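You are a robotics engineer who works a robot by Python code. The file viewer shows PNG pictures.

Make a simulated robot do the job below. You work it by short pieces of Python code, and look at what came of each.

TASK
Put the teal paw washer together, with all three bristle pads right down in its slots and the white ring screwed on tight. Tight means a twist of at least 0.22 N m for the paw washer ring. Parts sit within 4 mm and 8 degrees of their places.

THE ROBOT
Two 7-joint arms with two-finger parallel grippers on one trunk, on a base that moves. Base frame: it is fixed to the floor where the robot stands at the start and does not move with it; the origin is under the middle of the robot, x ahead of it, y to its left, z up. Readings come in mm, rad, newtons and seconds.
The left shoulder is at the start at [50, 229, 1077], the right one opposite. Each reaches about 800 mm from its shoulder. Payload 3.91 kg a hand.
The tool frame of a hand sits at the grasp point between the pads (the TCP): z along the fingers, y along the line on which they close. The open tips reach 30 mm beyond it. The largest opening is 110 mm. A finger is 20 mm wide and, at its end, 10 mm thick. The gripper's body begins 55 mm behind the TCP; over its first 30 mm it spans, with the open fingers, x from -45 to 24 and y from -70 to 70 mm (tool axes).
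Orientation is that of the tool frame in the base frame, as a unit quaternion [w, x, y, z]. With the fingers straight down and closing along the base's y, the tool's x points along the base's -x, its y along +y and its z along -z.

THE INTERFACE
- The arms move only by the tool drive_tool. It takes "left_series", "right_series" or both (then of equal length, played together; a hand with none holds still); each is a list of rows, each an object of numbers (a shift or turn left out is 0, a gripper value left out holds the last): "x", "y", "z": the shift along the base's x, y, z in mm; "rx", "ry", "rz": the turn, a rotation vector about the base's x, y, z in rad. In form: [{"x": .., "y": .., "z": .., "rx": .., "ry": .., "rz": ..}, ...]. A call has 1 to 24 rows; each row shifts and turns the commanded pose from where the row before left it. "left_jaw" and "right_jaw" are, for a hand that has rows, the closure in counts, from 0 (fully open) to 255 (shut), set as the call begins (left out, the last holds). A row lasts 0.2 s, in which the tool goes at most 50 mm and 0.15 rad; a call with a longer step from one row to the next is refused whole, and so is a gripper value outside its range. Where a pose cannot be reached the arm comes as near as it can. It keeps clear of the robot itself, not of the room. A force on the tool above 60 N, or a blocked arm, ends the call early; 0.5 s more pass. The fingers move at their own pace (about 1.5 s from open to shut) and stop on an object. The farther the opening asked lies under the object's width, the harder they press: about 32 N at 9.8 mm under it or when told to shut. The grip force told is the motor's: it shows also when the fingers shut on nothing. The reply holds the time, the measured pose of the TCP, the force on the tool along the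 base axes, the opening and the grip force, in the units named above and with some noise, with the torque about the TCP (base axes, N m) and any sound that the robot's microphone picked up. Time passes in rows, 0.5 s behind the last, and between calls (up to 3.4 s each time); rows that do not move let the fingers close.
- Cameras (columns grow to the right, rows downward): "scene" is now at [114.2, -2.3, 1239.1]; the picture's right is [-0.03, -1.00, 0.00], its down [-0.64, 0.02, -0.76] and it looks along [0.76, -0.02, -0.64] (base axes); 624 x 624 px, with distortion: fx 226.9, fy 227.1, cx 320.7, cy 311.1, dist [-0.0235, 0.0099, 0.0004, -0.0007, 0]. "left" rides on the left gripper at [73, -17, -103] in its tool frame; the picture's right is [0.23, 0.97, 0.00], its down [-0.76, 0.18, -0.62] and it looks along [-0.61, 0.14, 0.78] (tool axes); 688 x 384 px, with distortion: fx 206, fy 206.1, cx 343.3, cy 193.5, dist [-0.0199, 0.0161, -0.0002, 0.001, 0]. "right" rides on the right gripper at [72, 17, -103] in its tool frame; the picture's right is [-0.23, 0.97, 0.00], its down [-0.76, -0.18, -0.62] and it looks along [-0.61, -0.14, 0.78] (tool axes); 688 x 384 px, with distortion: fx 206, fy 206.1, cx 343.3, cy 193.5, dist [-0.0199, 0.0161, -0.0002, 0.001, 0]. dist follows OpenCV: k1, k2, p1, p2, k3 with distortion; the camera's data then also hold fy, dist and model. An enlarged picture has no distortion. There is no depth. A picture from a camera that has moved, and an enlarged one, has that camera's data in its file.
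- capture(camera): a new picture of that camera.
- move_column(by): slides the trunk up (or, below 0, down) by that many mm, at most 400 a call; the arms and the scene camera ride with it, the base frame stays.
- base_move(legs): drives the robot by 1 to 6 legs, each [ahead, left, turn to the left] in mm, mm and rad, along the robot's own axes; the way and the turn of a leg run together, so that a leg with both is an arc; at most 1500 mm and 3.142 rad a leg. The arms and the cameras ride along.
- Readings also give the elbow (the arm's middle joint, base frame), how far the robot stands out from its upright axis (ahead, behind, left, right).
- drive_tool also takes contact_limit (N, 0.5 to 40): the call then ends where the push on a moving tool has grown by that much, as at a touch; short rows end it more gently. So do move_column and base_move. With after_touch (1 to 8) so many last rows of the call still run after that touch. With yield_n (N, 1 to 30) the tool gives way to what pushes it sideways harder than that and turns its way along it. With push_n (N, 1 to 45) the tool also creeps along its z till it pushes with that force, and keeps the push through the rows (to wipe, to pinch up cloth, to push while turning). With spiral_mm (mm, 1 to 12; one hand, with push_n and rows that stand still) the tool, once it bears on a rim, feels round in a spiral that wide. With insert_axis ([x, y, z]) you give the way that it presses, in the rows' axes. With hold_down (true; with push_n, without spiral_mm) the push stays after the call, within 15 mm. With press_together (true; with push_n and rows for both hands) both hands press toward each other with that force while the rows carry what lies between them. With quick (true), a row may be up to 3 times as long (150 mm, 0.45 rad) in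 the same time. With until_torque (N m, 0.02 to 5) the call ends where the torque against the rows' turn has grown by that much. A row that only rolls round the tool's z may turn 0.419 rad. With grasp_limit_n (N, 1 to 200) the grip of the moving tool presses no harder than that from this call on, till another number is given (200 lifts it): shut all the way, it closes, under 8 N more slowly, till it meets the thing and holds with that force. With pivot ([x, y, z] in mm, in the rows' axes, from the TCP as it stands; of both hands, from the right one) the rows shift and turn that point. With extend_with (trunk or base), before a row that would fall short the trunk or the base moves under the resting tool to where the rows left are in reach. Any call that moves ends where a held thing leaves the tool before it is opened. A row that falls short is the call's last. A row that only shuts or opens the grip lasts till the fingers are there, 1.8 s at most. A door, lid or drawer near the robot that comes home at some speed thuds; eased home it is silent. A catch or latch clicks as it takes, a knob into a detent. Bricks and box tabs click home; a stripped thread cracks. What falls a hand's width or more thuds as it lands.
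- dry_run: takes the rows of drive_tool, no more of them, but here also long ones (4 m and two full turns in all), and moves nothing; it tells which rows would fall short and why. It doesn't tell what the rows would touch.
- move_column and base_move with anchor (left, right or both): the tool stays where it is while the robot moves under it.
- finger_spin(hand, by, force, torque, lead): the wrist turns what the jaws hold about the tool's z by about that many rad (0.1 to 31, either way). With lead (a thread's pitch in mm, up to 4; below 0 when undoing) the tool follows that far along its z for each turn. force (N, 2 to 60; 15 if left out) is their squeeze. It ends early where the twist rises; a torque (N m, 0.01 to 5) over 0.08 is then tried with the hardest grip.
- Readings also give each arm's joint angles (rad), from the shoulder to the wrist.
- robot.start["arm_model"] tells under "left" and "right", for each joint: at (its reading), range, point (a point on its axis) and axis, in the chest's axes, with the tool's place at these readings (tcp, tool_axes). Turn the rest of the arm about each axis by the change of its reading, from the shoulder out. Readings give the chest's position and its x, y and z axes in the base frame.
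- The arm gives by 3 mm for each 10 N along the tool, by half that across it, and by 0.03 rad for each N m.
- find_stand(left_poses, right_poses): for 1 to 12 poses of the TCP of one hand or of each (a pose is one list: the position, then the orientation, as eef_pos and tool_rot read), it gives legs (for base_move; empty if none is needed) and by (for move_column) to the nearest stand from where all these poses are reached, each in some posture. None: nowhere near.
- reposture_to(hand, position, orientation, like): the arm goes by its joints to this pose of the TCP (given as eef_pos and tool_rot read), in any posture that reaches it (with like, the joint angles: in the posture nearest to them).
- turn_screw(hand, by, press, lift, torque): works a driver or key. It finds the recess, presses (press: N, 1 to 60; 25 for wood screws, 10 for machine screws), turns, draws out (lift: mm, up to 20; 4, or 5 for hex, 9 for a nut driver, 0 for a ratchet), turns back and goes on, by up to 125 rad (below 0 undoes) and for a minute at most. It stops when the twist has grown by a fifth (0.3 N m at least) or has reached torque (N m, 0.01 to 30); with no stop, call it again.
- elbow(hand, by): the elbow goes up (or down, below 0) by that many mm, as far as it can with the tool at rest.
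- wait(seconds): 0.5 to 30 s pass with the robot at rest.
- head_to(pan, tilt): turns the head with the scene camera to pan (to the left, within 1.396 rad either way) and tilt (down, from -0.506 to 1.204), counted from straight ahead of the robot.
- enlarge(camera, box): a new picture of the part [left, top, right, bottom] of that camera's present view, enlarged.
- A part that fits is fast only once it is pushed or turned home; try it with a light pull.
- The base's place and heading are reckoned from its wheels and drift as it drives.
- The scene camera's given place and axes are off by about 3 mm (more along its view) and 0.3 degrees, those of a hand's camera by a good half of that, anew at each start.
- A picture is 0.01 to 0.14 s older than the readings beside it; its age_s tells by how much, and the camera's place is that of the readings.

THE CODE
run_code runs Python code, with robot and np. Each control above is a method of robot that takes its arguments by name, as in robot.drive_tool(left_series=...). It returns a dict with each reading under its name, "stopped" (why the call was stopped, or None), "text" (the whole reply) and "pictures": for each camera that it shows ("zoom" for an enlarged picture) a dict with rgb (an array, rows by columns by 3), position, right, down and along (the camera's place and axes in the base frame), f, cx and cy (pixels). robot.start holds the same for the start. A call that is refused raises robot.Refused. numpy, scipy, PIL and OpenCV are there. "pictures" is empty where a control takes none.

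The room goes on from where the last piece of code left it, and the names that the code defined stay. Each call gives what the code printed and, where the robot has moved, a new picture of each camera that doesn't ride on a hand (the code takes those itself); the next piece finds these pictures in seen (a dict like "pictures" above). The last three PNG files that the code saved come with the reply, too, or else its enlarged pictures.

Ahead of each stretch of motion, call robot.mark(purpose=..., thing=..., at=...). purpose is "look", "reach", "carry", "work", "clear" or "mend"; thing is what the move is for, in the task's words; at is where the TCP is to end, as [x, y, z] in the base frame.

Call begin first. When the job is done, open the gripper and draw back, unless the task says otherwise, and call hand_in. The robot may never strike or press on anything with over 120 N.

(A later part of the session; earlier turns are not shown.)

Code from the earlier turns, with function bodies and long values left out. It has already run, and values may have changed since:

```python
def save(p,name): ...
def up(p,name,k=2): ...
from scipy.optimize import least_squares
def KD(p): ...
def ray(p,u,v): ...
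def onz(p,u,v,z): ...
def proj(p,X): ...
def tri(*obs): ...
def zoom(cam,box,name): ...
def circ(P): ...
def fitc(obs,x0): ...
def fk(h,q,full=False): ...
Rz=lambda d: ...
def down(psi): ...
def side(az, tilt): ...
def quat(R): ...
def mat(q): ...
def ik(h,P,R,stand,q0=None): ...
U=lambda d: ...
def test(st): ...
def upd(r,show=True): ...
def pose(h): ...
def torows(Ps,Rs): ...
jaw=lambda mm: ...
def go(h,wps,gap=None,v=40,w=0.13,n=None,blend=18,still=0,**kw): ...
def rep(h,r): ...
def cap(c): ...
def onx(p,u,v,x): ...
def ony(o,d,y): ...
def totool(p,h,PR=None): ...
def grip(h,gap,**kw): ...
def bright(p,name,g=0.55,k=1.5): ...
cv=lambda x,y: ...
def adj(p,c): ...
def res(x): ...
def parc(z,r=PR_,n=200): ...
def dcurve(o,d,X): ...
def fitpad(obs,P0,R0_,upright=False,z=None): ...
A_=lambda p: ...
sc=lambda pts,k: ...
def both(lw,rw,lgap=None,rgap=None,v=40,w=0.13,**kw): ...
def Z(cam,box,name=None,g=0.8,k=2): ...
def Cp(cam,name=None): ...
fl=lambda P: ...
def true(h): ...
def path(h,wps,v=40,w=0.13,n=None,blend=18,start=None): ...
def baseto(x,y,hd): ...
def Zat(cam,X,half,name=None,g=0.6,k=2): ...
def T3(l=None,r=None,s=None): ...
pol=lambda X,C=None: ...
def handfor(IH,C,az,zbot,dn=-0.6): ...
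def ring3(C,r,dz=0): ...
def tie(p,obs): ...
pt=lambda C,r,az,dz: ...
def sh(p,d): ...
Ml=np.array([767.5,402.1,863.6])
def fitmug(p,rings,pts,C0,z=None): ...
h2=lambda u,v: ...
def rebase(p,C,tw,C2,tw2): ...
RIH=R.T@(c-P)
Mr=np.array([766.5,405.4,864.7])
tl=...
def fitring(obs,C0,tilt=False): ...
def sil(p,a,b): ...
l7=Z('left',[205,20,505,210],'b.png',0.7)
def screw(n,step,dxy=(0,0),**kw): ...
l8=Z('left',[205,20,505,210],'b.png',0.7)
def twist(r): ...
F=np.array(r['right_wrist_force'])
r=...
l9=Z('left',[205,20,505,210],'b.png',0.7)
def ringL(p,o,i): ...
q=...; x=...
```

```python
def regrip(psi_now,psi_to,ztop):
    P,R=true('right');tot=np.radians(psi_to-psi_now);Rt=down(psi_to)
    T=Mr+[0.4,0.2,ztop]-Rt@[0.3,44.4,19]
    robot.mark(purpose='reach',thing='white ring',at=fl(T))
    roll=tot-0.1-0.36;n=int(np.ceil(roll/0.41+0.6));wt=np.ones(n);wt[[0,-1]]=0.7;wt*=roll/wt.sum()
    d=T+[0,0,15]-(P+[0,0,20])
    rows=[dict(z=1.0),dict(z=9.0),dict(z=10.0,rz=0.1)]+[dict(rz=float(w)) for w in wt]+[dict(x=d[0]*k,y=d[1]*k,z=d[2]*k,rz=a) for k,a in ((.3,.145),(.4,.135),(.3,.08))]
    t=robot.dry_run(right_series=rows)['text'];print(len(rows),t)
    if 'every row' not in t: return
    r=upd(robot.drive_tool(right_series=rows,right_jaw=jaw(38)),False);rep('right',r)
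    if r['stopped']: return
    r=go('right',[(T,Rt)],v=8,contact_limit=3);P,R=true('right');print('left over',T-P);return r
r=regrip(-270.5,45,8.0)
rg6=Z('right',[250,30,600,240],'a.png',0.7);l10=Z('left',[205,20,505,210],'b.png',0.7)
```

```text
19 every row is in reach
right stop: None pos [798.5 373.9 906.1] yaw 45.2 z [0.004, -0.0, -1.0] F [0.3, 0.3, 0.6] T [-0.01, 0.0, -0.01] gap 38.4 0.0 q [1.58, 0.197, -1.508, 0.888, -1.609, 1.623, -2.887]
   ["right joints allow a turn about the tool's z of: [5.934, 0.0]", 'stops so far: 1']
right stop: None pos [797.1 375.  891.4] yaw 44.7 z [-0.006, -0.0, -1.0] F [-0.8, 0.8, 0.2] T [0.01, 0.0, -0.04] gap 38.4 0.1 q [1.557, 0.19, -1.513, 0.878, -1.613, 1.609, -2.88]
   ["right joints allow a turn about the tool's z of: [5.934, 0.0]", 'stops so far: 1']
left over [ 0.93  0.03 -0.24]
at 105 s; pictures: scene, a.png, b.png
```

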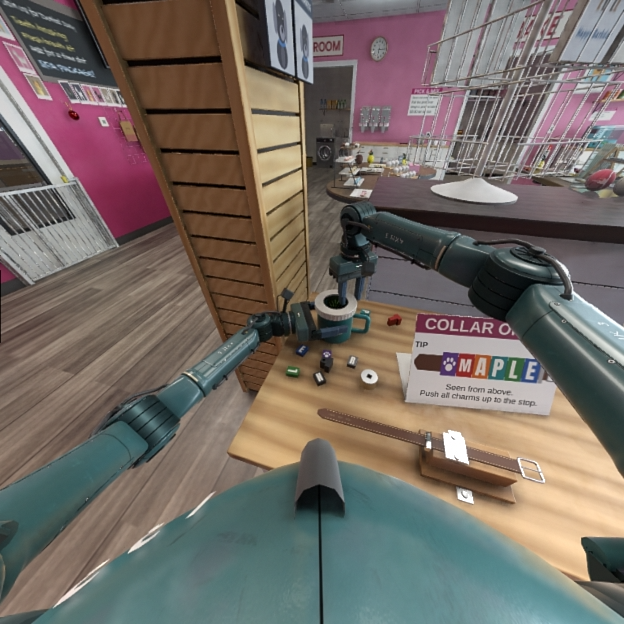

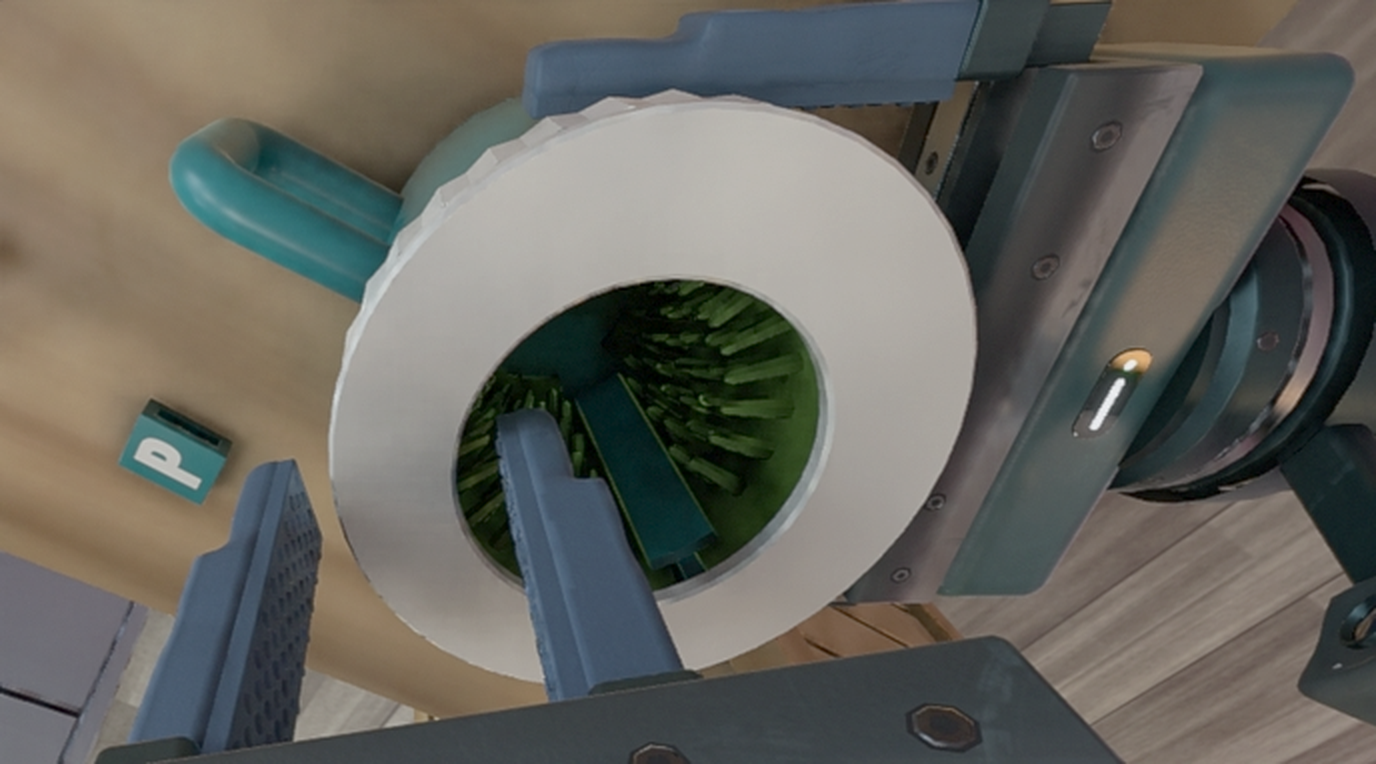

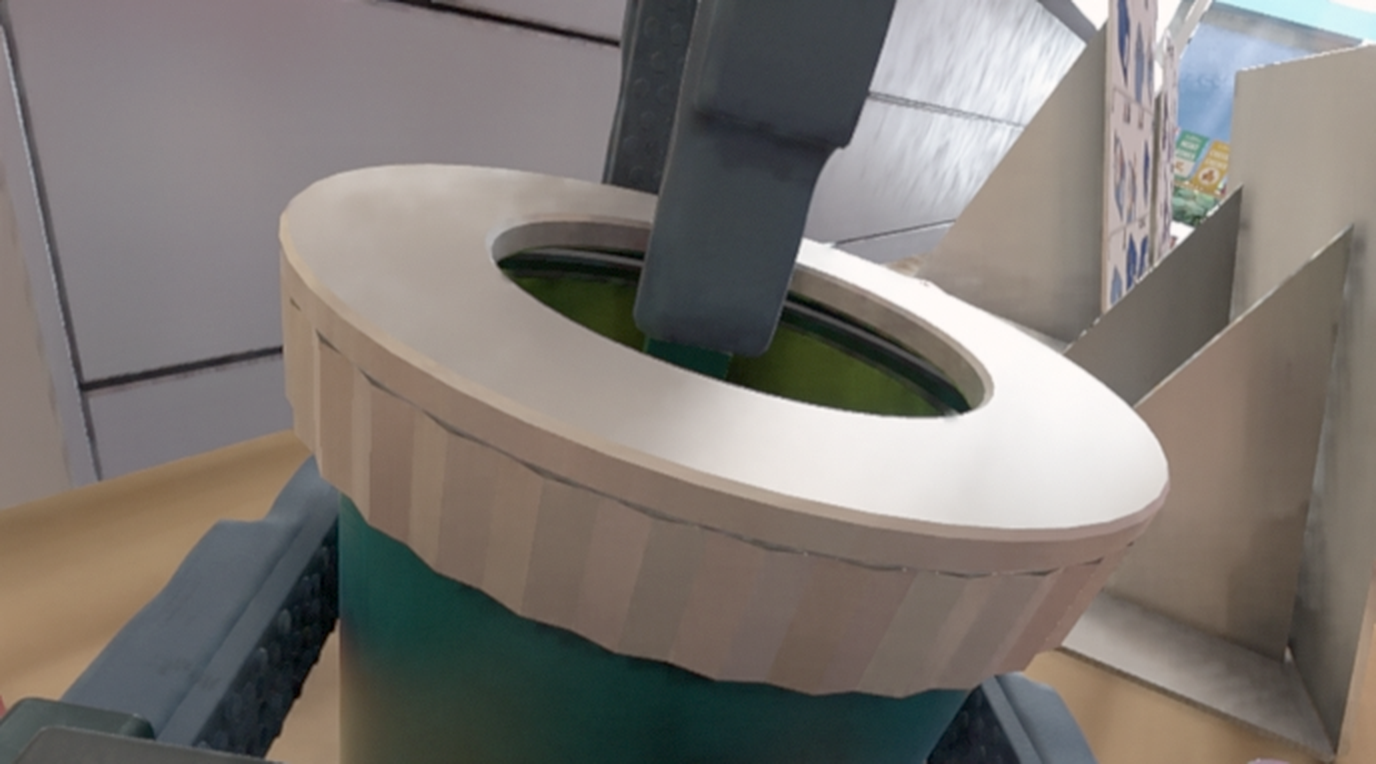

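```python
P,R=true('right')
c=fitring([(rg6,55.5,0,sc([(720,108),(610,122),(505,170),(418,248),(360,340),(333,450),(345,530),(380,595),(430,641),(520,677),(700,668),(800,624),(900,540),(962,430),(973,310),(943,215),(880,150),(800,116)],2)),(rg6,33.7,0,sc([(680,275),(600,289),(530,330),(478,388),(451,470),(470,548),(515,588),(700,592),(775,542),(822,470),(833,400),(812,335),(755,290)],2))],Mr+[0,0,8])
print(R.T@(c-P));e=R.T@(c-P)-[0.3,44.4,0];dd=R@[e[0],e[1],0];print(dd)
robot.mark(purpose='work',thing='white ring',at=fl(P))
r=upd(robot.drive_tool(right_series=[dict(x=float(dd[0]),y=float(dd[1]))]+[{'x':0}]*4,right_jaw=255),False);rep('right',r)
RIH=np.array([0.3,44.4,e[2]]);twist(r)
if 22<r['right_finger_gap']<25:
    r=screw(20,0.11,push_n=4,until_torque=0.3)
l11=Z('left',[205,20,505,210],'b.png',0.7)
```

```text
ring rel [0.59 0.14 8.92] tilt deg [0. 0.] err 0.44
[-0.3  43.55 18.42]
[ 1.02 -0.18 -0.01]
right stop: None pos [798.1 374.8 891.3] yaw 44.4 z [-0.002, -0.001, -1.0] F [-0.2, 1.4, 2.0] T [0.06, -0.02, -0.08] gap 23.1 32.0 q [1.557, 0.188, -1.513, 0.873, -1.613, 1.607, -2.882]
   ['left_mean force: [0.13, -0.9, -0.12]', 'right_mean force: [-0.3, 2.06, 1.47]', "right joints allow a turn about the tool's z of: [5.934, 0.0]", 'stops so far: 1']
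twist right -0.025 left 0.037 ring rel [0.97 0.64 7.85] [0.28 0.89 8.22] left F [0.1, -1.2, -0.3] T [0.06, 0.05, 0.03] 99.8 10.1
right stop: None pos [724.3 398.3 890.4] yaw -80.9 z [0.004, 0.005, -1.0] F [3.2, -0.4, 4.2] T [-0.07, 0.11, 0.02] gap 23.0 32.0 q [1.529, 0.239, -1.487, 1.218, -1.637, 1.623, -0.398]
   ["right joints allow a turn about the tool's z of: [3.316, -2.618]", 'stops so far: 1']
twist right 0.061 left 0.038 ring rel [ 0.16 -1.24  7.88] [1.67 0.29 7.49] left F [-1.5, -2.7, 1.1] T [0.0, -0.14, -0.01] 99.8 10.3
at 111 s; pictures: scene, b.png
```

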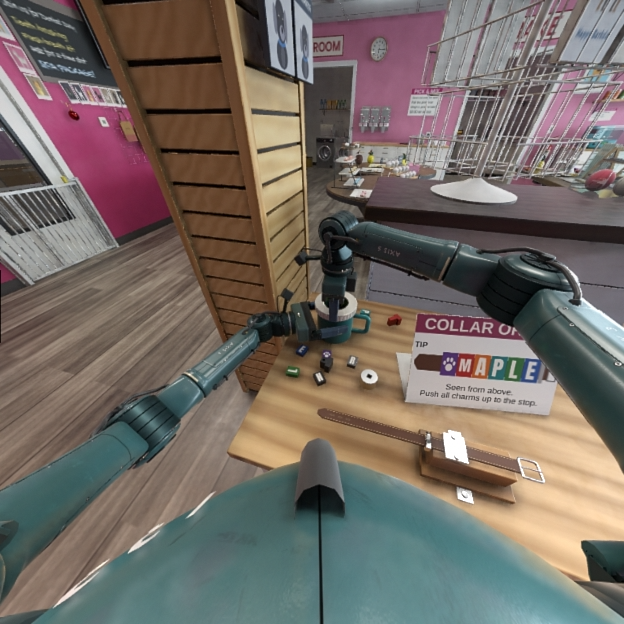

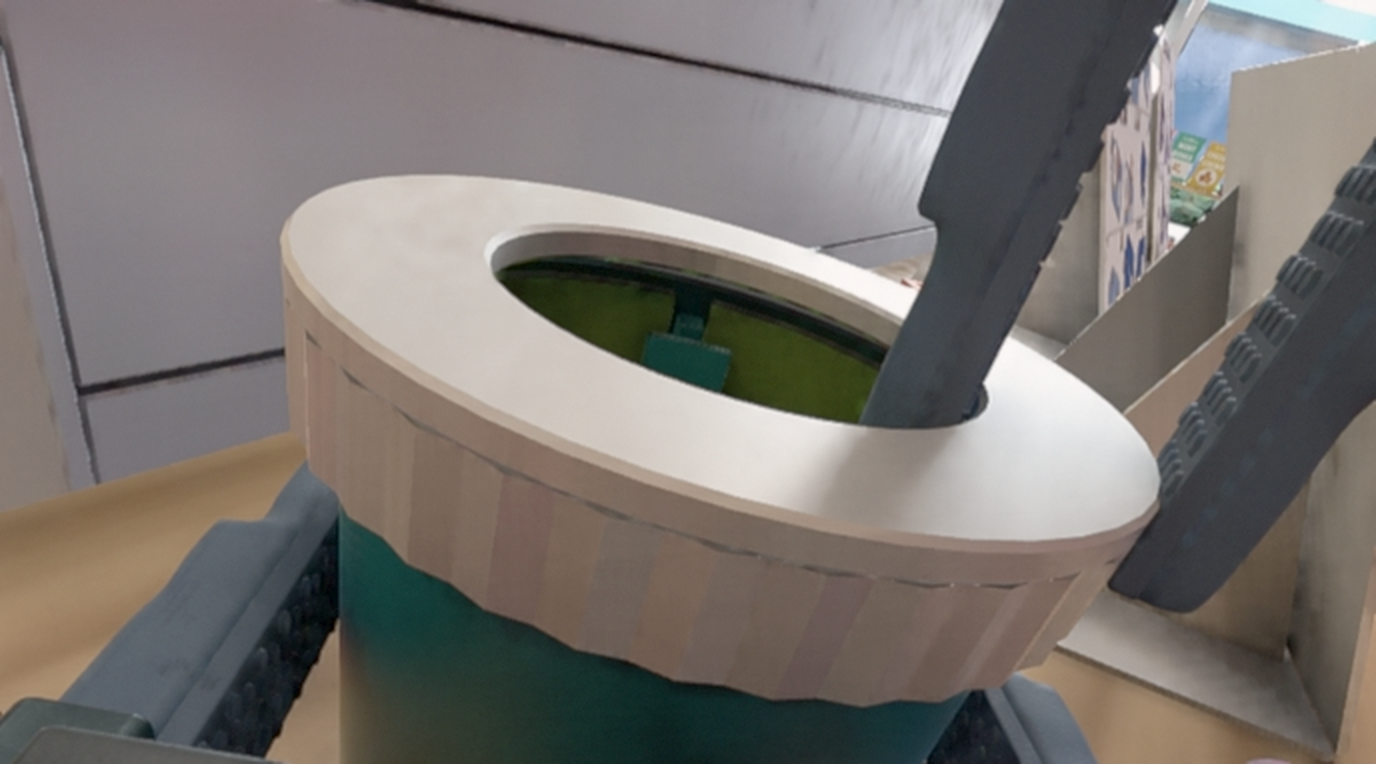

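```python
r=screw(16,0.11,dxy=(0.7,0.1),push_n=4,until_torque=0.3)
F=np.array(r['right_wrist_force'])
if not r['stopped'] and np.hypot(*F[:2])<6 and r['right_wrist_torque'][2]<0.25: r=screw(16,0.11,dxy=tuple(fl(0.25*F[:2])),push_n=4,until_torque=0.3)
l12=Z('left',[205,20,505,210],'b.png',0.7);rg7=Z('right',[250,30,600,240],'a.png',0.7)
```

```text
right stop: None pos [768.6 449.2 888.6] yaw -181.9 z [0.004, -0.0, -1.0] F [2.8, 2.1, 2.6] T [0.03, 0.04, 0.15] gap 23.0 31.9 q [1.543, -0.054, -1.47, 0.654, -1.672, 1.609, 1.093]
   ["right joints allow a turn about the tool's z of: [1.92, -4.014]", 'stops so far: 1']
twist right 0.028 left 0.009 ring rel [-1.14  0.25  6.82] [ 0.96 -0.59  5.48] left F [-2.1, -1.1, -0.4] T [-0.03, 0.04, -0.03] 99.8 9.5
right stop: None pos [809.3 396.2 887.6] yaw 76.9 z [-0.003, 0.0, -1.0] F [0.2, 2.4, 3.7] T [-0.02, -0.05, 0.0] gap 23.0 31.8 q [1.536, 0.059, -1.454, 0.649, -1.682, 1.614, 2.738]
   ["right joints allow a turn about the tool's z of: [0.175, -5.585]", 'stops so far: 1']
twist right 0.106 left -0.033 ring rel [-0.86  0.86  5.06] [-0.57  0.56  4.61] left F [0.1, -1.7, -0.8] T [0.01, 0.01, -0.05] 99.8 10.2
at 119 s; pictures: scene, b.png, a.png
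```

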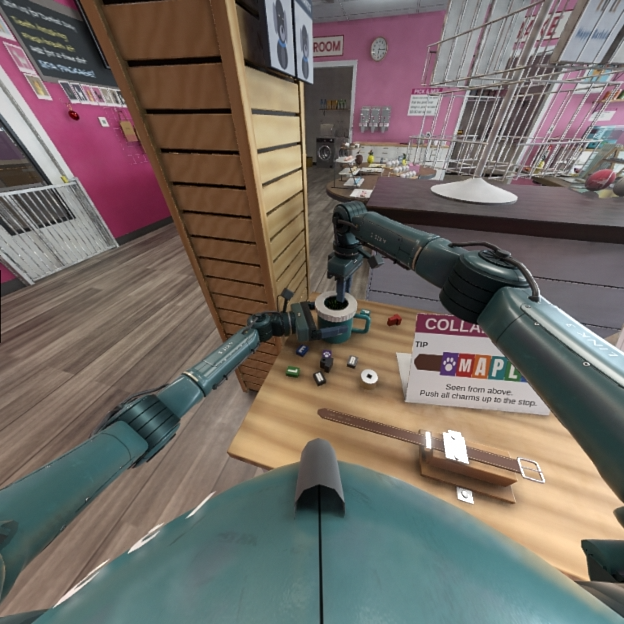

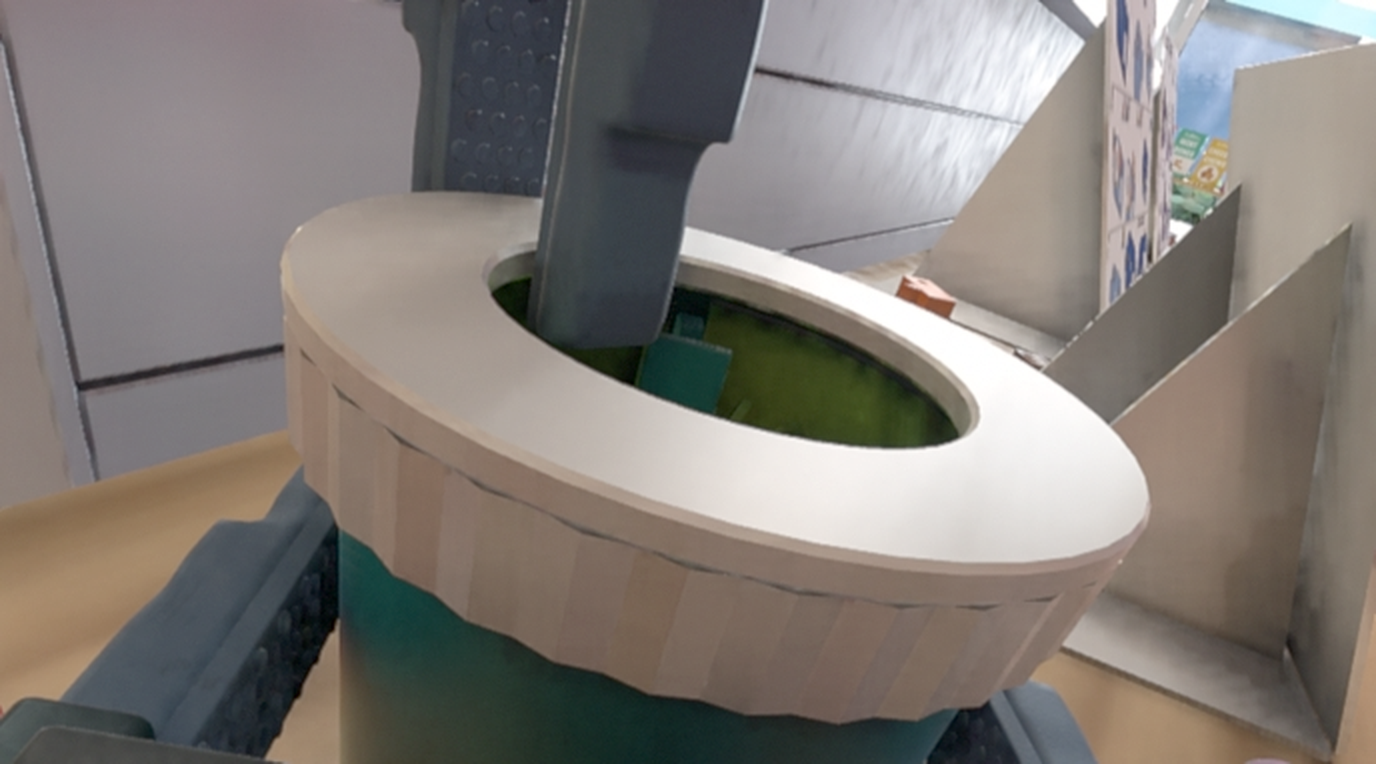

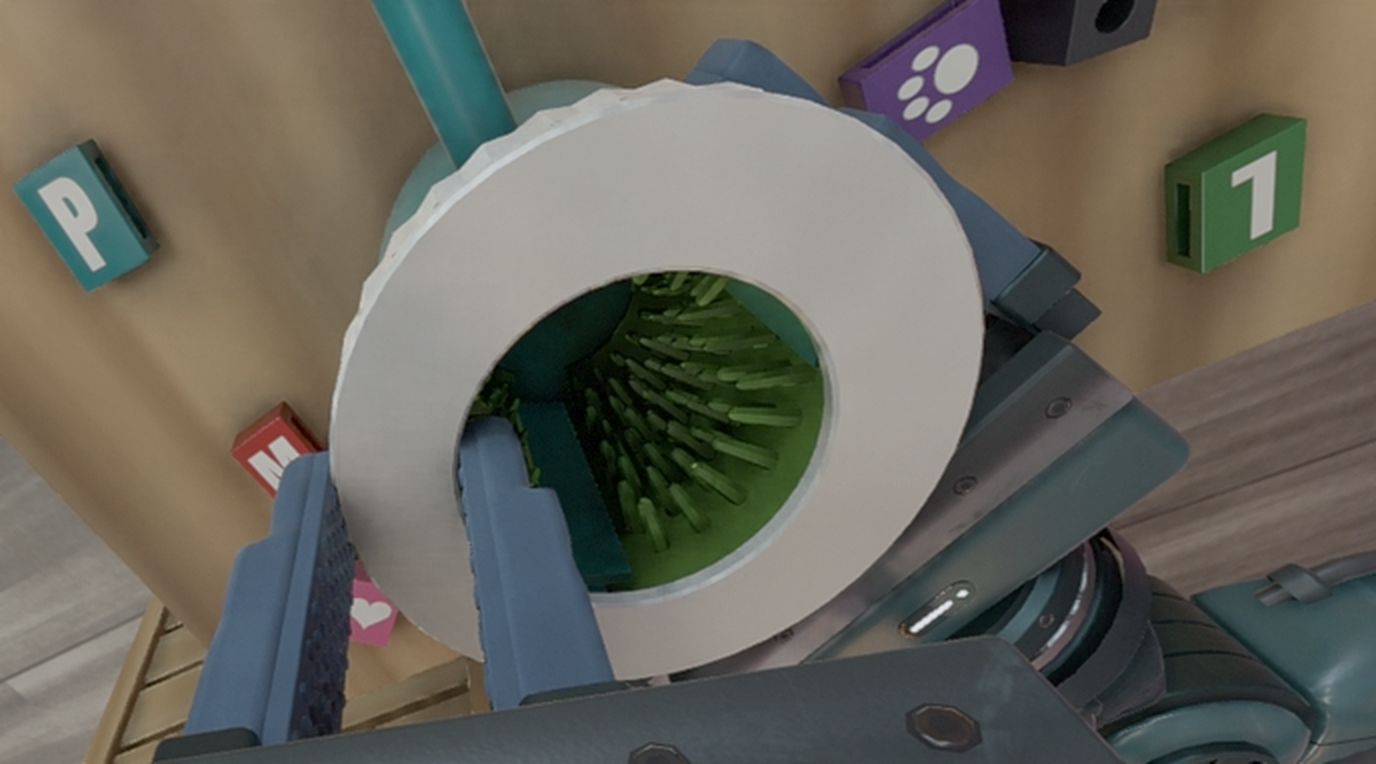

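```python
q,x=ringL(l12,[(430,191),(530,198),(700,231),(900,302),(1050,377),(1147,495),(1020,563),(900,553),(700,507),(500,427),(350,334)],[(700,260),(850,313),(979,415),(890,449),(780,431),(600,364),(484,275)])
def regrip(psi_now,psi_to,ztop,off):
    P,R=true('right');tot=np.radians(psi_to-psi_now);Rt=down(psi_to)
    T=Mr+[0.0,0.2,ztop]-Rt@off
    robot.mark(purpose='reach',thing='white ring',at=fl(T))
    roll=tot-0.1-0.36;n=int(np.ceil(roll/0.41+0.6));wt=np.ones(n);wt[[0,-1]]=0.7;wt*=roll/wt.sum()
    d=T+[0,0,15]-(P+[0,0,20])
    rows=[dict(z=1.0),dict(z=9.0),dict(z=10.0,rz=0.1)]+[dict(rz=float(w)) for w in wt]+[dict(x=d[0]*k,y=d[1]*k,z=d[2]*k,rz=a) for k,a in ((.3,.145),(.4,.135),(.3,.08))]
    t=robot.dry_run(right_series=rows)['text'];print(len(rows),t)
    if 'every row' not in t: return
    r=upd(robot.drive_tool(right_series=rows,right_jaw=jaw(38)),False);rep('right',r)
    if r['stopped']: return
    r=go('right',[(T,Rt)],v=8,contact_limit=3);P,R=true('right');print('left over',T-P);return r
r=regrip(-283.1,-70,5.0,np.array([0.5,-43.4,18.5]))
rg6=Z('right',[120,50,470,260],'a.png',0.7);l10=Z('left',[205,20,505,210],'b.png',0.7)
```

```text
[ 0.18 -0.18  6.2 ] 0.63
15 every row is in reach
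right stop: None pos [807.6 418.9 900.2] yaw -69.9 z [-0.005, 0.006, -1.0] F [0.2, 0.1, -0.6] T [0.0, -0.02, -0.01] gap 37.8 0.1 q [1.581, -0.063, -1.503, 0.463, -1.62, 1.607, -1.044]
   ["right joints allow a turn about the tool's z of: [4.014, -1.92]", 'stops so far: 1']
right stop: None pos [809.4 421.5 885.9] yaw -70.2 z [0.002, -0.001, -1.0] F [-1.0, 1.1, -0.6] T [0.02, -0.01, 0.04] gap 37.8 0.1 q [1.562, -0.093, -1.513, 0.414, -1.63, 1.588, -1.061]
   ["right joints allow a turn about the tool's z of: [4.014, -1.92]", 'stops so far: 1']
left over [-0.91  0.34  0.79]
at 123 s; pictures: scene, a.png, b.png
```

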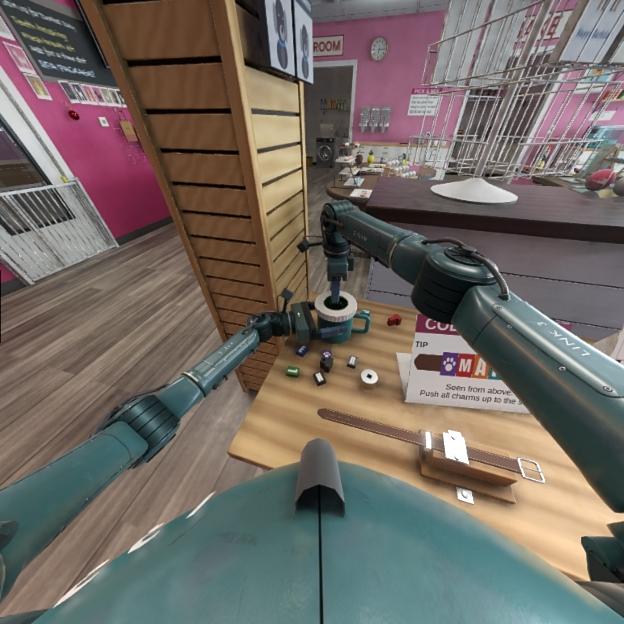

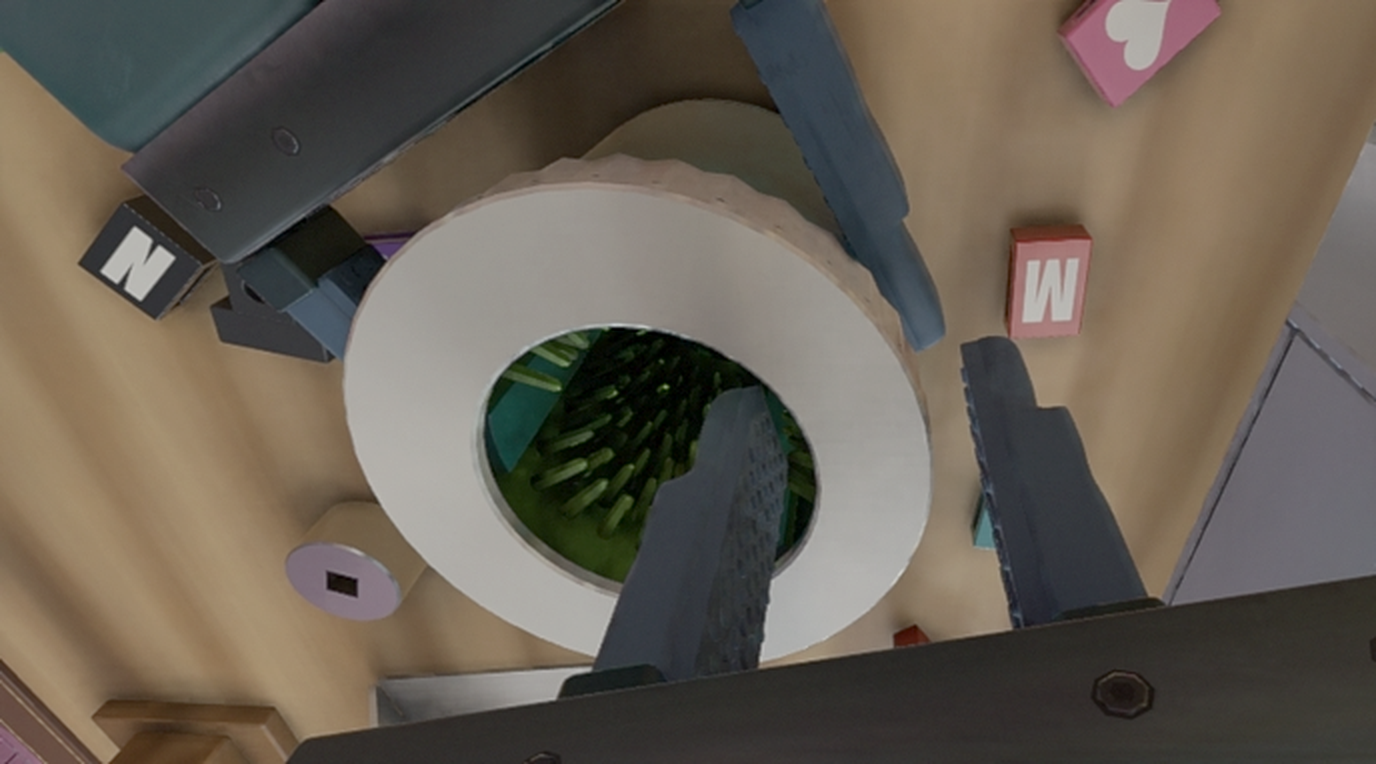

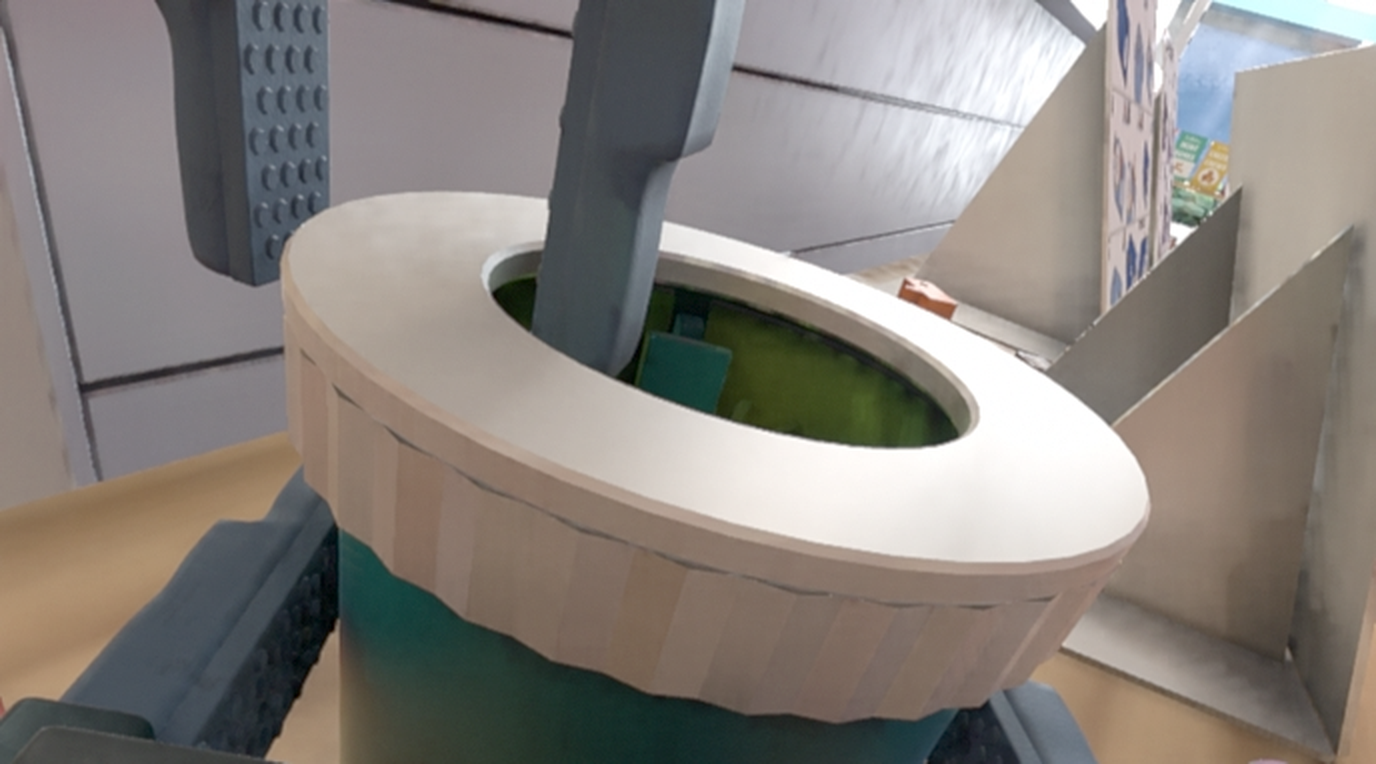

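```python
P,R=true('right')
c=fitring([(rg6,55.5,0,sc([(580,187),(480,203),(400,253),(357,320),(346,400),(372,490),(430,567),(510,623),(580,652),(820,641),(890,591),(929,500),(912,400),(860,315),(780,245),(680,200)],2)),(rg6,33.7,0,sc([(620,323),(550,335),(497,375),(476,440),(492,505),(545,564),(610,595),(795,558),(820,500),(800,425),(750,369),(690,336)],2))],Mr+[0,0,5])
print(R.T@(c-P));e=R.T@(c-P)-[0.7,-43.4,0];dd=R@[e[0],e[1],0];print(dd)
robot.mark(purpose='work',thing='white ring',at=fl(P))
r=upd(robot.drive_tool(right_series=[dict(x=float(dd[0]),y=float(dd[1]))]+[{'x':0}]*3,right_jaw=255),False);rep('right',r)
RIH=np.array([0.3,-43.7,e[2]]);twist(r)
if 22<r['right_finger_gap']<25:
    r=screw(24,0.07,push_n=4,until_torque=0.3)
l13=Z('left',[205,20,505,210],'b.png',0.7);rg7=Z('right',[120,50,470,260],'a.png',0.7)
```

```text
ring rel [ 0.08 -1.05  4.49] tilt deg [-0. -0.] err 0.74
[ -0.06 -44.47  18.25]
[-0.75 -1.08  0.  ]
right stop: None pos [808.2 420.2 887.4] yaw -70.0 z [0.0, -0.003, -1.0] F [-3.1, -0.7, -0.4] T [0.04, 0.04, 0.04] gap 23.1 32.1 q [1.562, -0.087, -1.513, 0.422, -1.628, 1.59, -1.059]
   ['left_mean force: [1.77, 0.29, 0.31]', 'right_mean force: [-1.88, -0.64, 0.14]', "right joints allow a turn about the tool's z of: [4.014, -1.92]", 'stops so far: 1']
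twist right 0.041 left -0.037 ring rel [-0.66 -0.24  5.25] [0.53 0.12 4.47] left F [1.6, 0.3, 0.3] T [-0.07, 0.08, -0.01] 99.8 10.2
right stop: stopped in row 19 (right hand): the torque grew by the amount asked; the commanded pose is now the measured one pos [795.3 371.8 887.9] yaw -141.4 z [0.003, -0.003, -1.0] F [0.5, 0.4, -0.5] T [-0.01, 0.02, -0.2] gap 23.1 31.8 q [1.543, 0.211, -1.503, 0.918, -1.634, 1.606, 0.382]
   ["right joints allow a turn about the tool's z of: [2.618, -3.316]", 'stops so far: 1', 'stopped in row 19 (right hand): the torque grew by the amount asked; the commanded pose is now the measured one']
twist right -0.172 left 0.148 ring rel [-1.4  -0.27  4.09] [1.8  0.66 4.76] left F [0.9, 0.0, -0.2] T [-0.02, 0.01, 0.16] 99.8 9.9
at 129 s; pictures: scene, b.png, a.png
```

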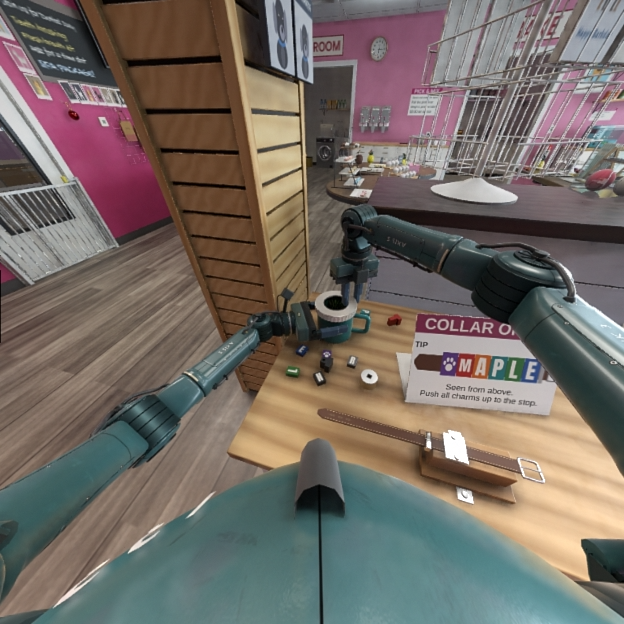

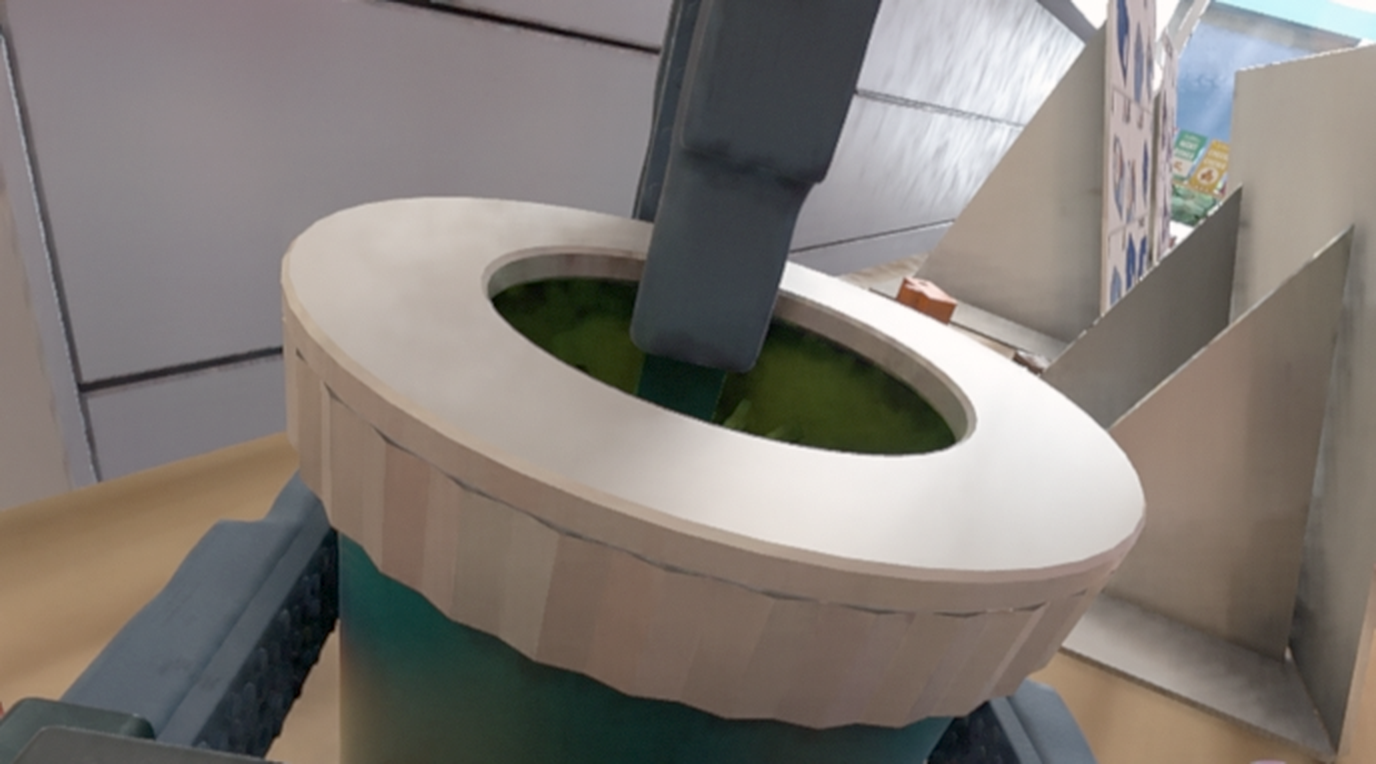

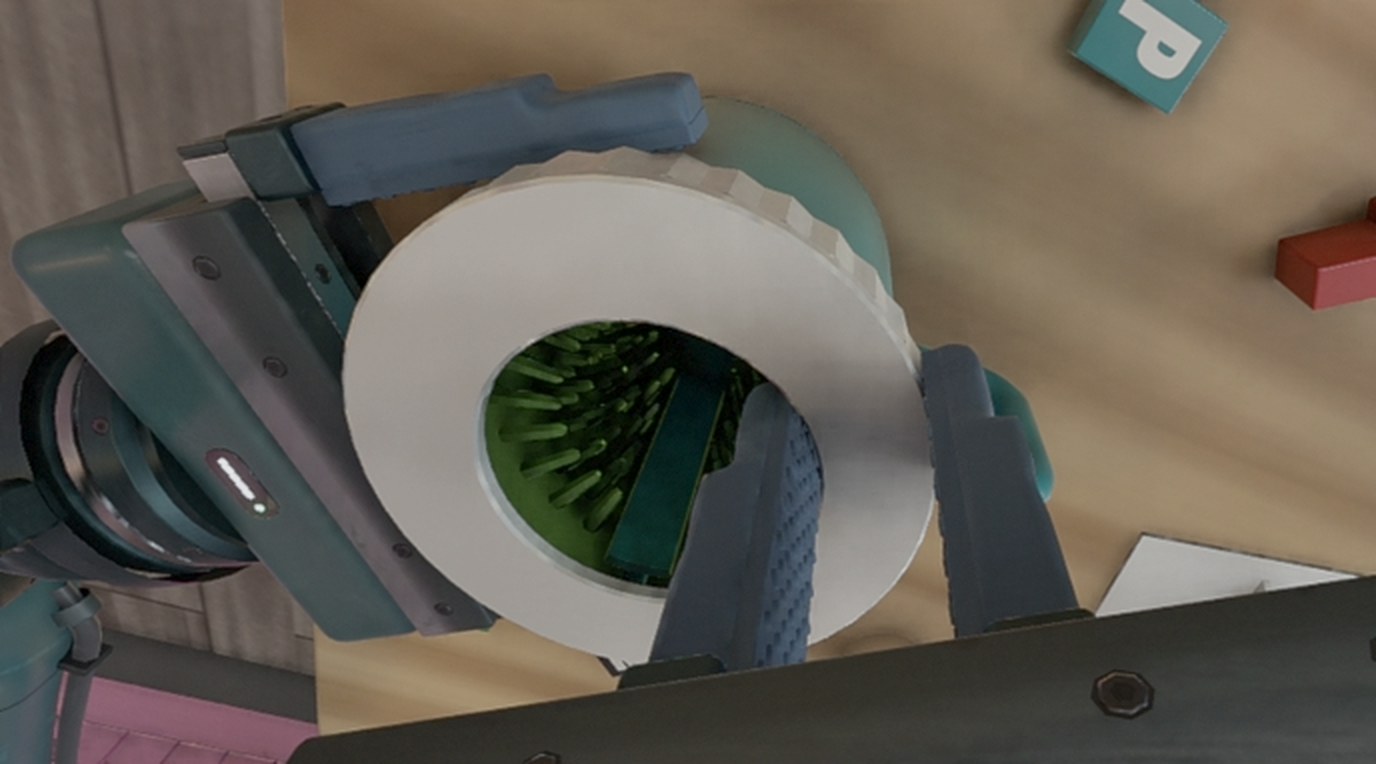

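```python
def snug(a,n=3):
    P,R=true('right');rows=[dict(rz=-a/n,z=-a/n*4/(2*np.pi))]*n+[{'x':0}]*2
    r=upd(robot.drive_tool(right_series=rows,pivot=fl(R@RIH)),False);rep('right',r);twist(r);return r
r=snug(0.05)
l14=Z('left',[205,20,505,210],'b.png',0.7)
```

```text
right stop: None pos [793.1 370.8 886.6] yaw -142.8 z [-0.001, -0.003, -1.0] F [-2.5, 0.4, -0.4] T [-0.01, -0.01, 0.41] gap 23.1 31.9 q [1.541, 0.216, -1.501, 0.932, -1.632, 1.606, 0.415]
   ['left_mean force: [1.83, 0.61, -0.22]', 'right_mean force: [-1.84, -0.14, -0.09]', "right joints allow a turn about the tool's z of: [2.618, -3.316]", 'stops so far: 1']
twist right 0.342 left -0.342 ring rel [-1.43  0.22  3.75] [0.4  0.35 3.59] left F [1.3, 0.4, -0.2] T [0.01, 0.03, -0.31] 99.8 10.4
at 130 s; pictures: scene, b.png
```

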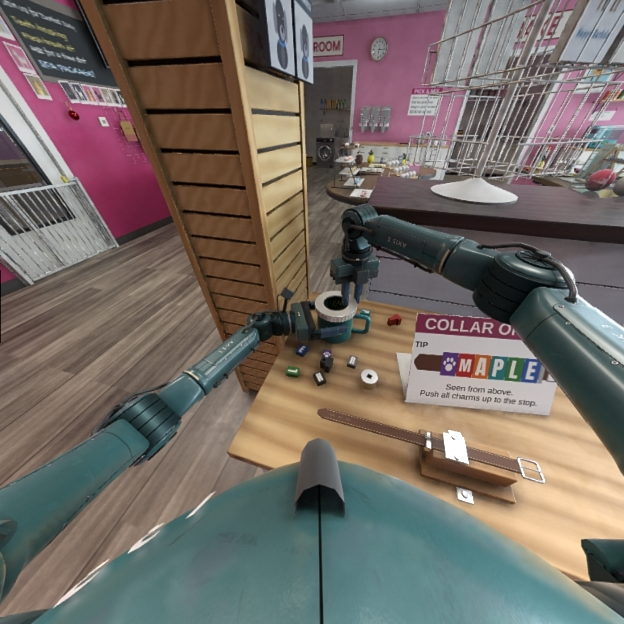

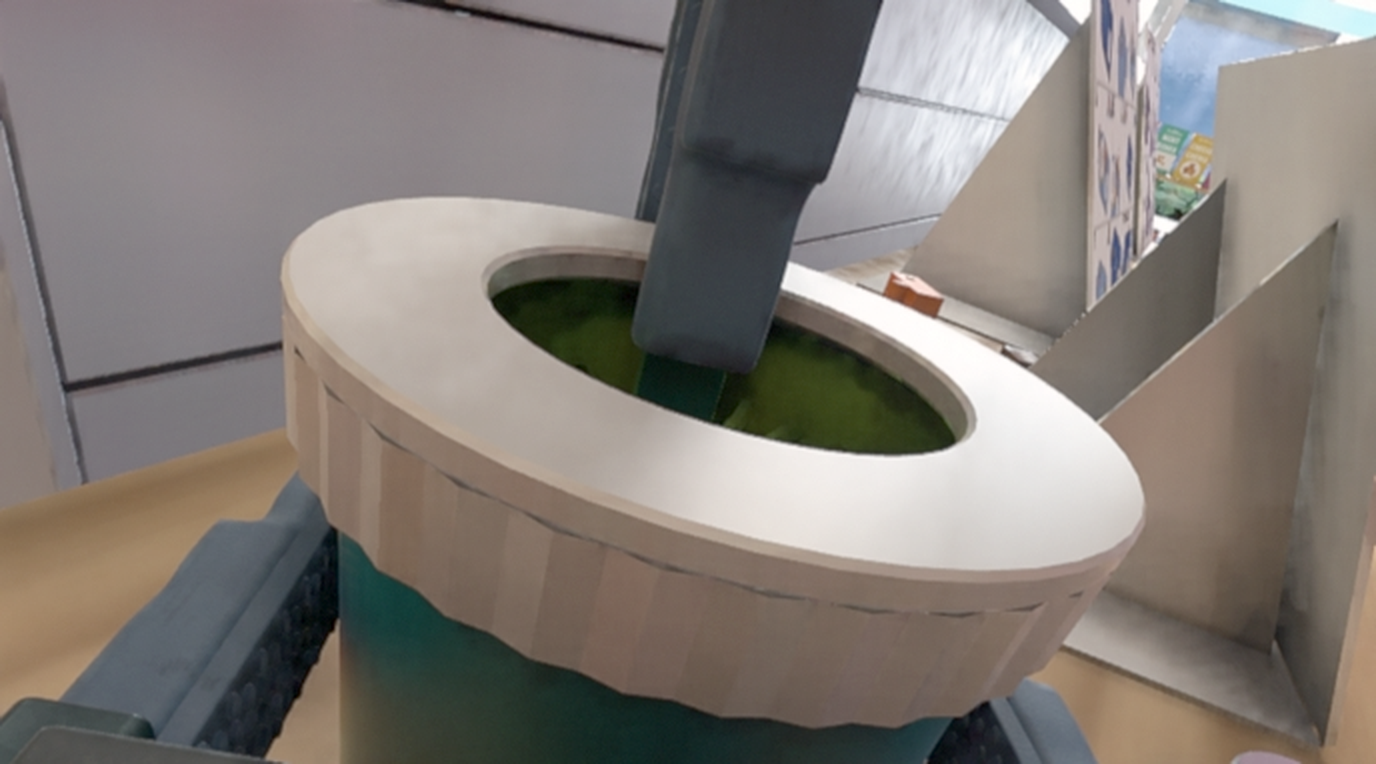

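```python
PLn,RLn=true('left');PRn,RRn=true('right')
robot.mark(purpose='clear',thing='teal paw washer',at=[775,290,995])
r=upd(robot.drive_tool(left_series=[{'x':0}],right_series=[{'x':0}],left_jaw=0,right_jaw=jaw(40)),False);print(r['left_finger_gap'],r['right_finger_gap'],r['stopped'])
if r['left_finger_gap']>108 and r['right_finger_gap']>35:
    r=both([(PLn+65*U(124)+[0,0,4],RLn),(PLn+125*U(128)+[0,0,70],side(128,14))],[(PRn+[0,0,65],RRn),([775,290,995],RRn)],v=25)
e1=Z('scene',[270,270,410,410],'a.png',0.8,1.5);e2=Zat('right',Mr,75,'b.png',0.6);e3=Zat('left',Mr-[0,0,30],70,'c.png',0.7)
```

```text
109.9 40.1 None
9 every row is in reach
left stop: None pos [683.3 516.1 891.9] yaw -231.8 z [0.6, -0.762, -0.242] F [0.8, 0.7, -0.4] T [-0.02, 0.01, -0.03] gap 109.9 0.1 q [0.829, 0.717, -0.92, 1.574, -1.059, 0.693, -1.101]
   ["left joints allow a turn about the tool's z of: [1.92, -5.411]", "right joints allow a turn about the tool's z of: [2.443, -3.491]", 'stops so far: 1']
right stop: None pos [778.4 290.7 995.2] yaw -143.0 z [0.0, 0.0, -1.0] F [0.1, 0.6, -0.8] T [0.01, 0.02, 0.0] gap 40.1 0.0 q [1.698, 0.478, -1.419, 1.237, -1.532, 1.806, 0.48]
   ["left joints allow a turn about the tool's z of: [1.92, -5.411]", "right joints allow a turn about the tool's z of: [2.443, -3.491]", 'stops so far: 1']
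at 133 s; pictures: scene, a.png, b.png, c.png
```

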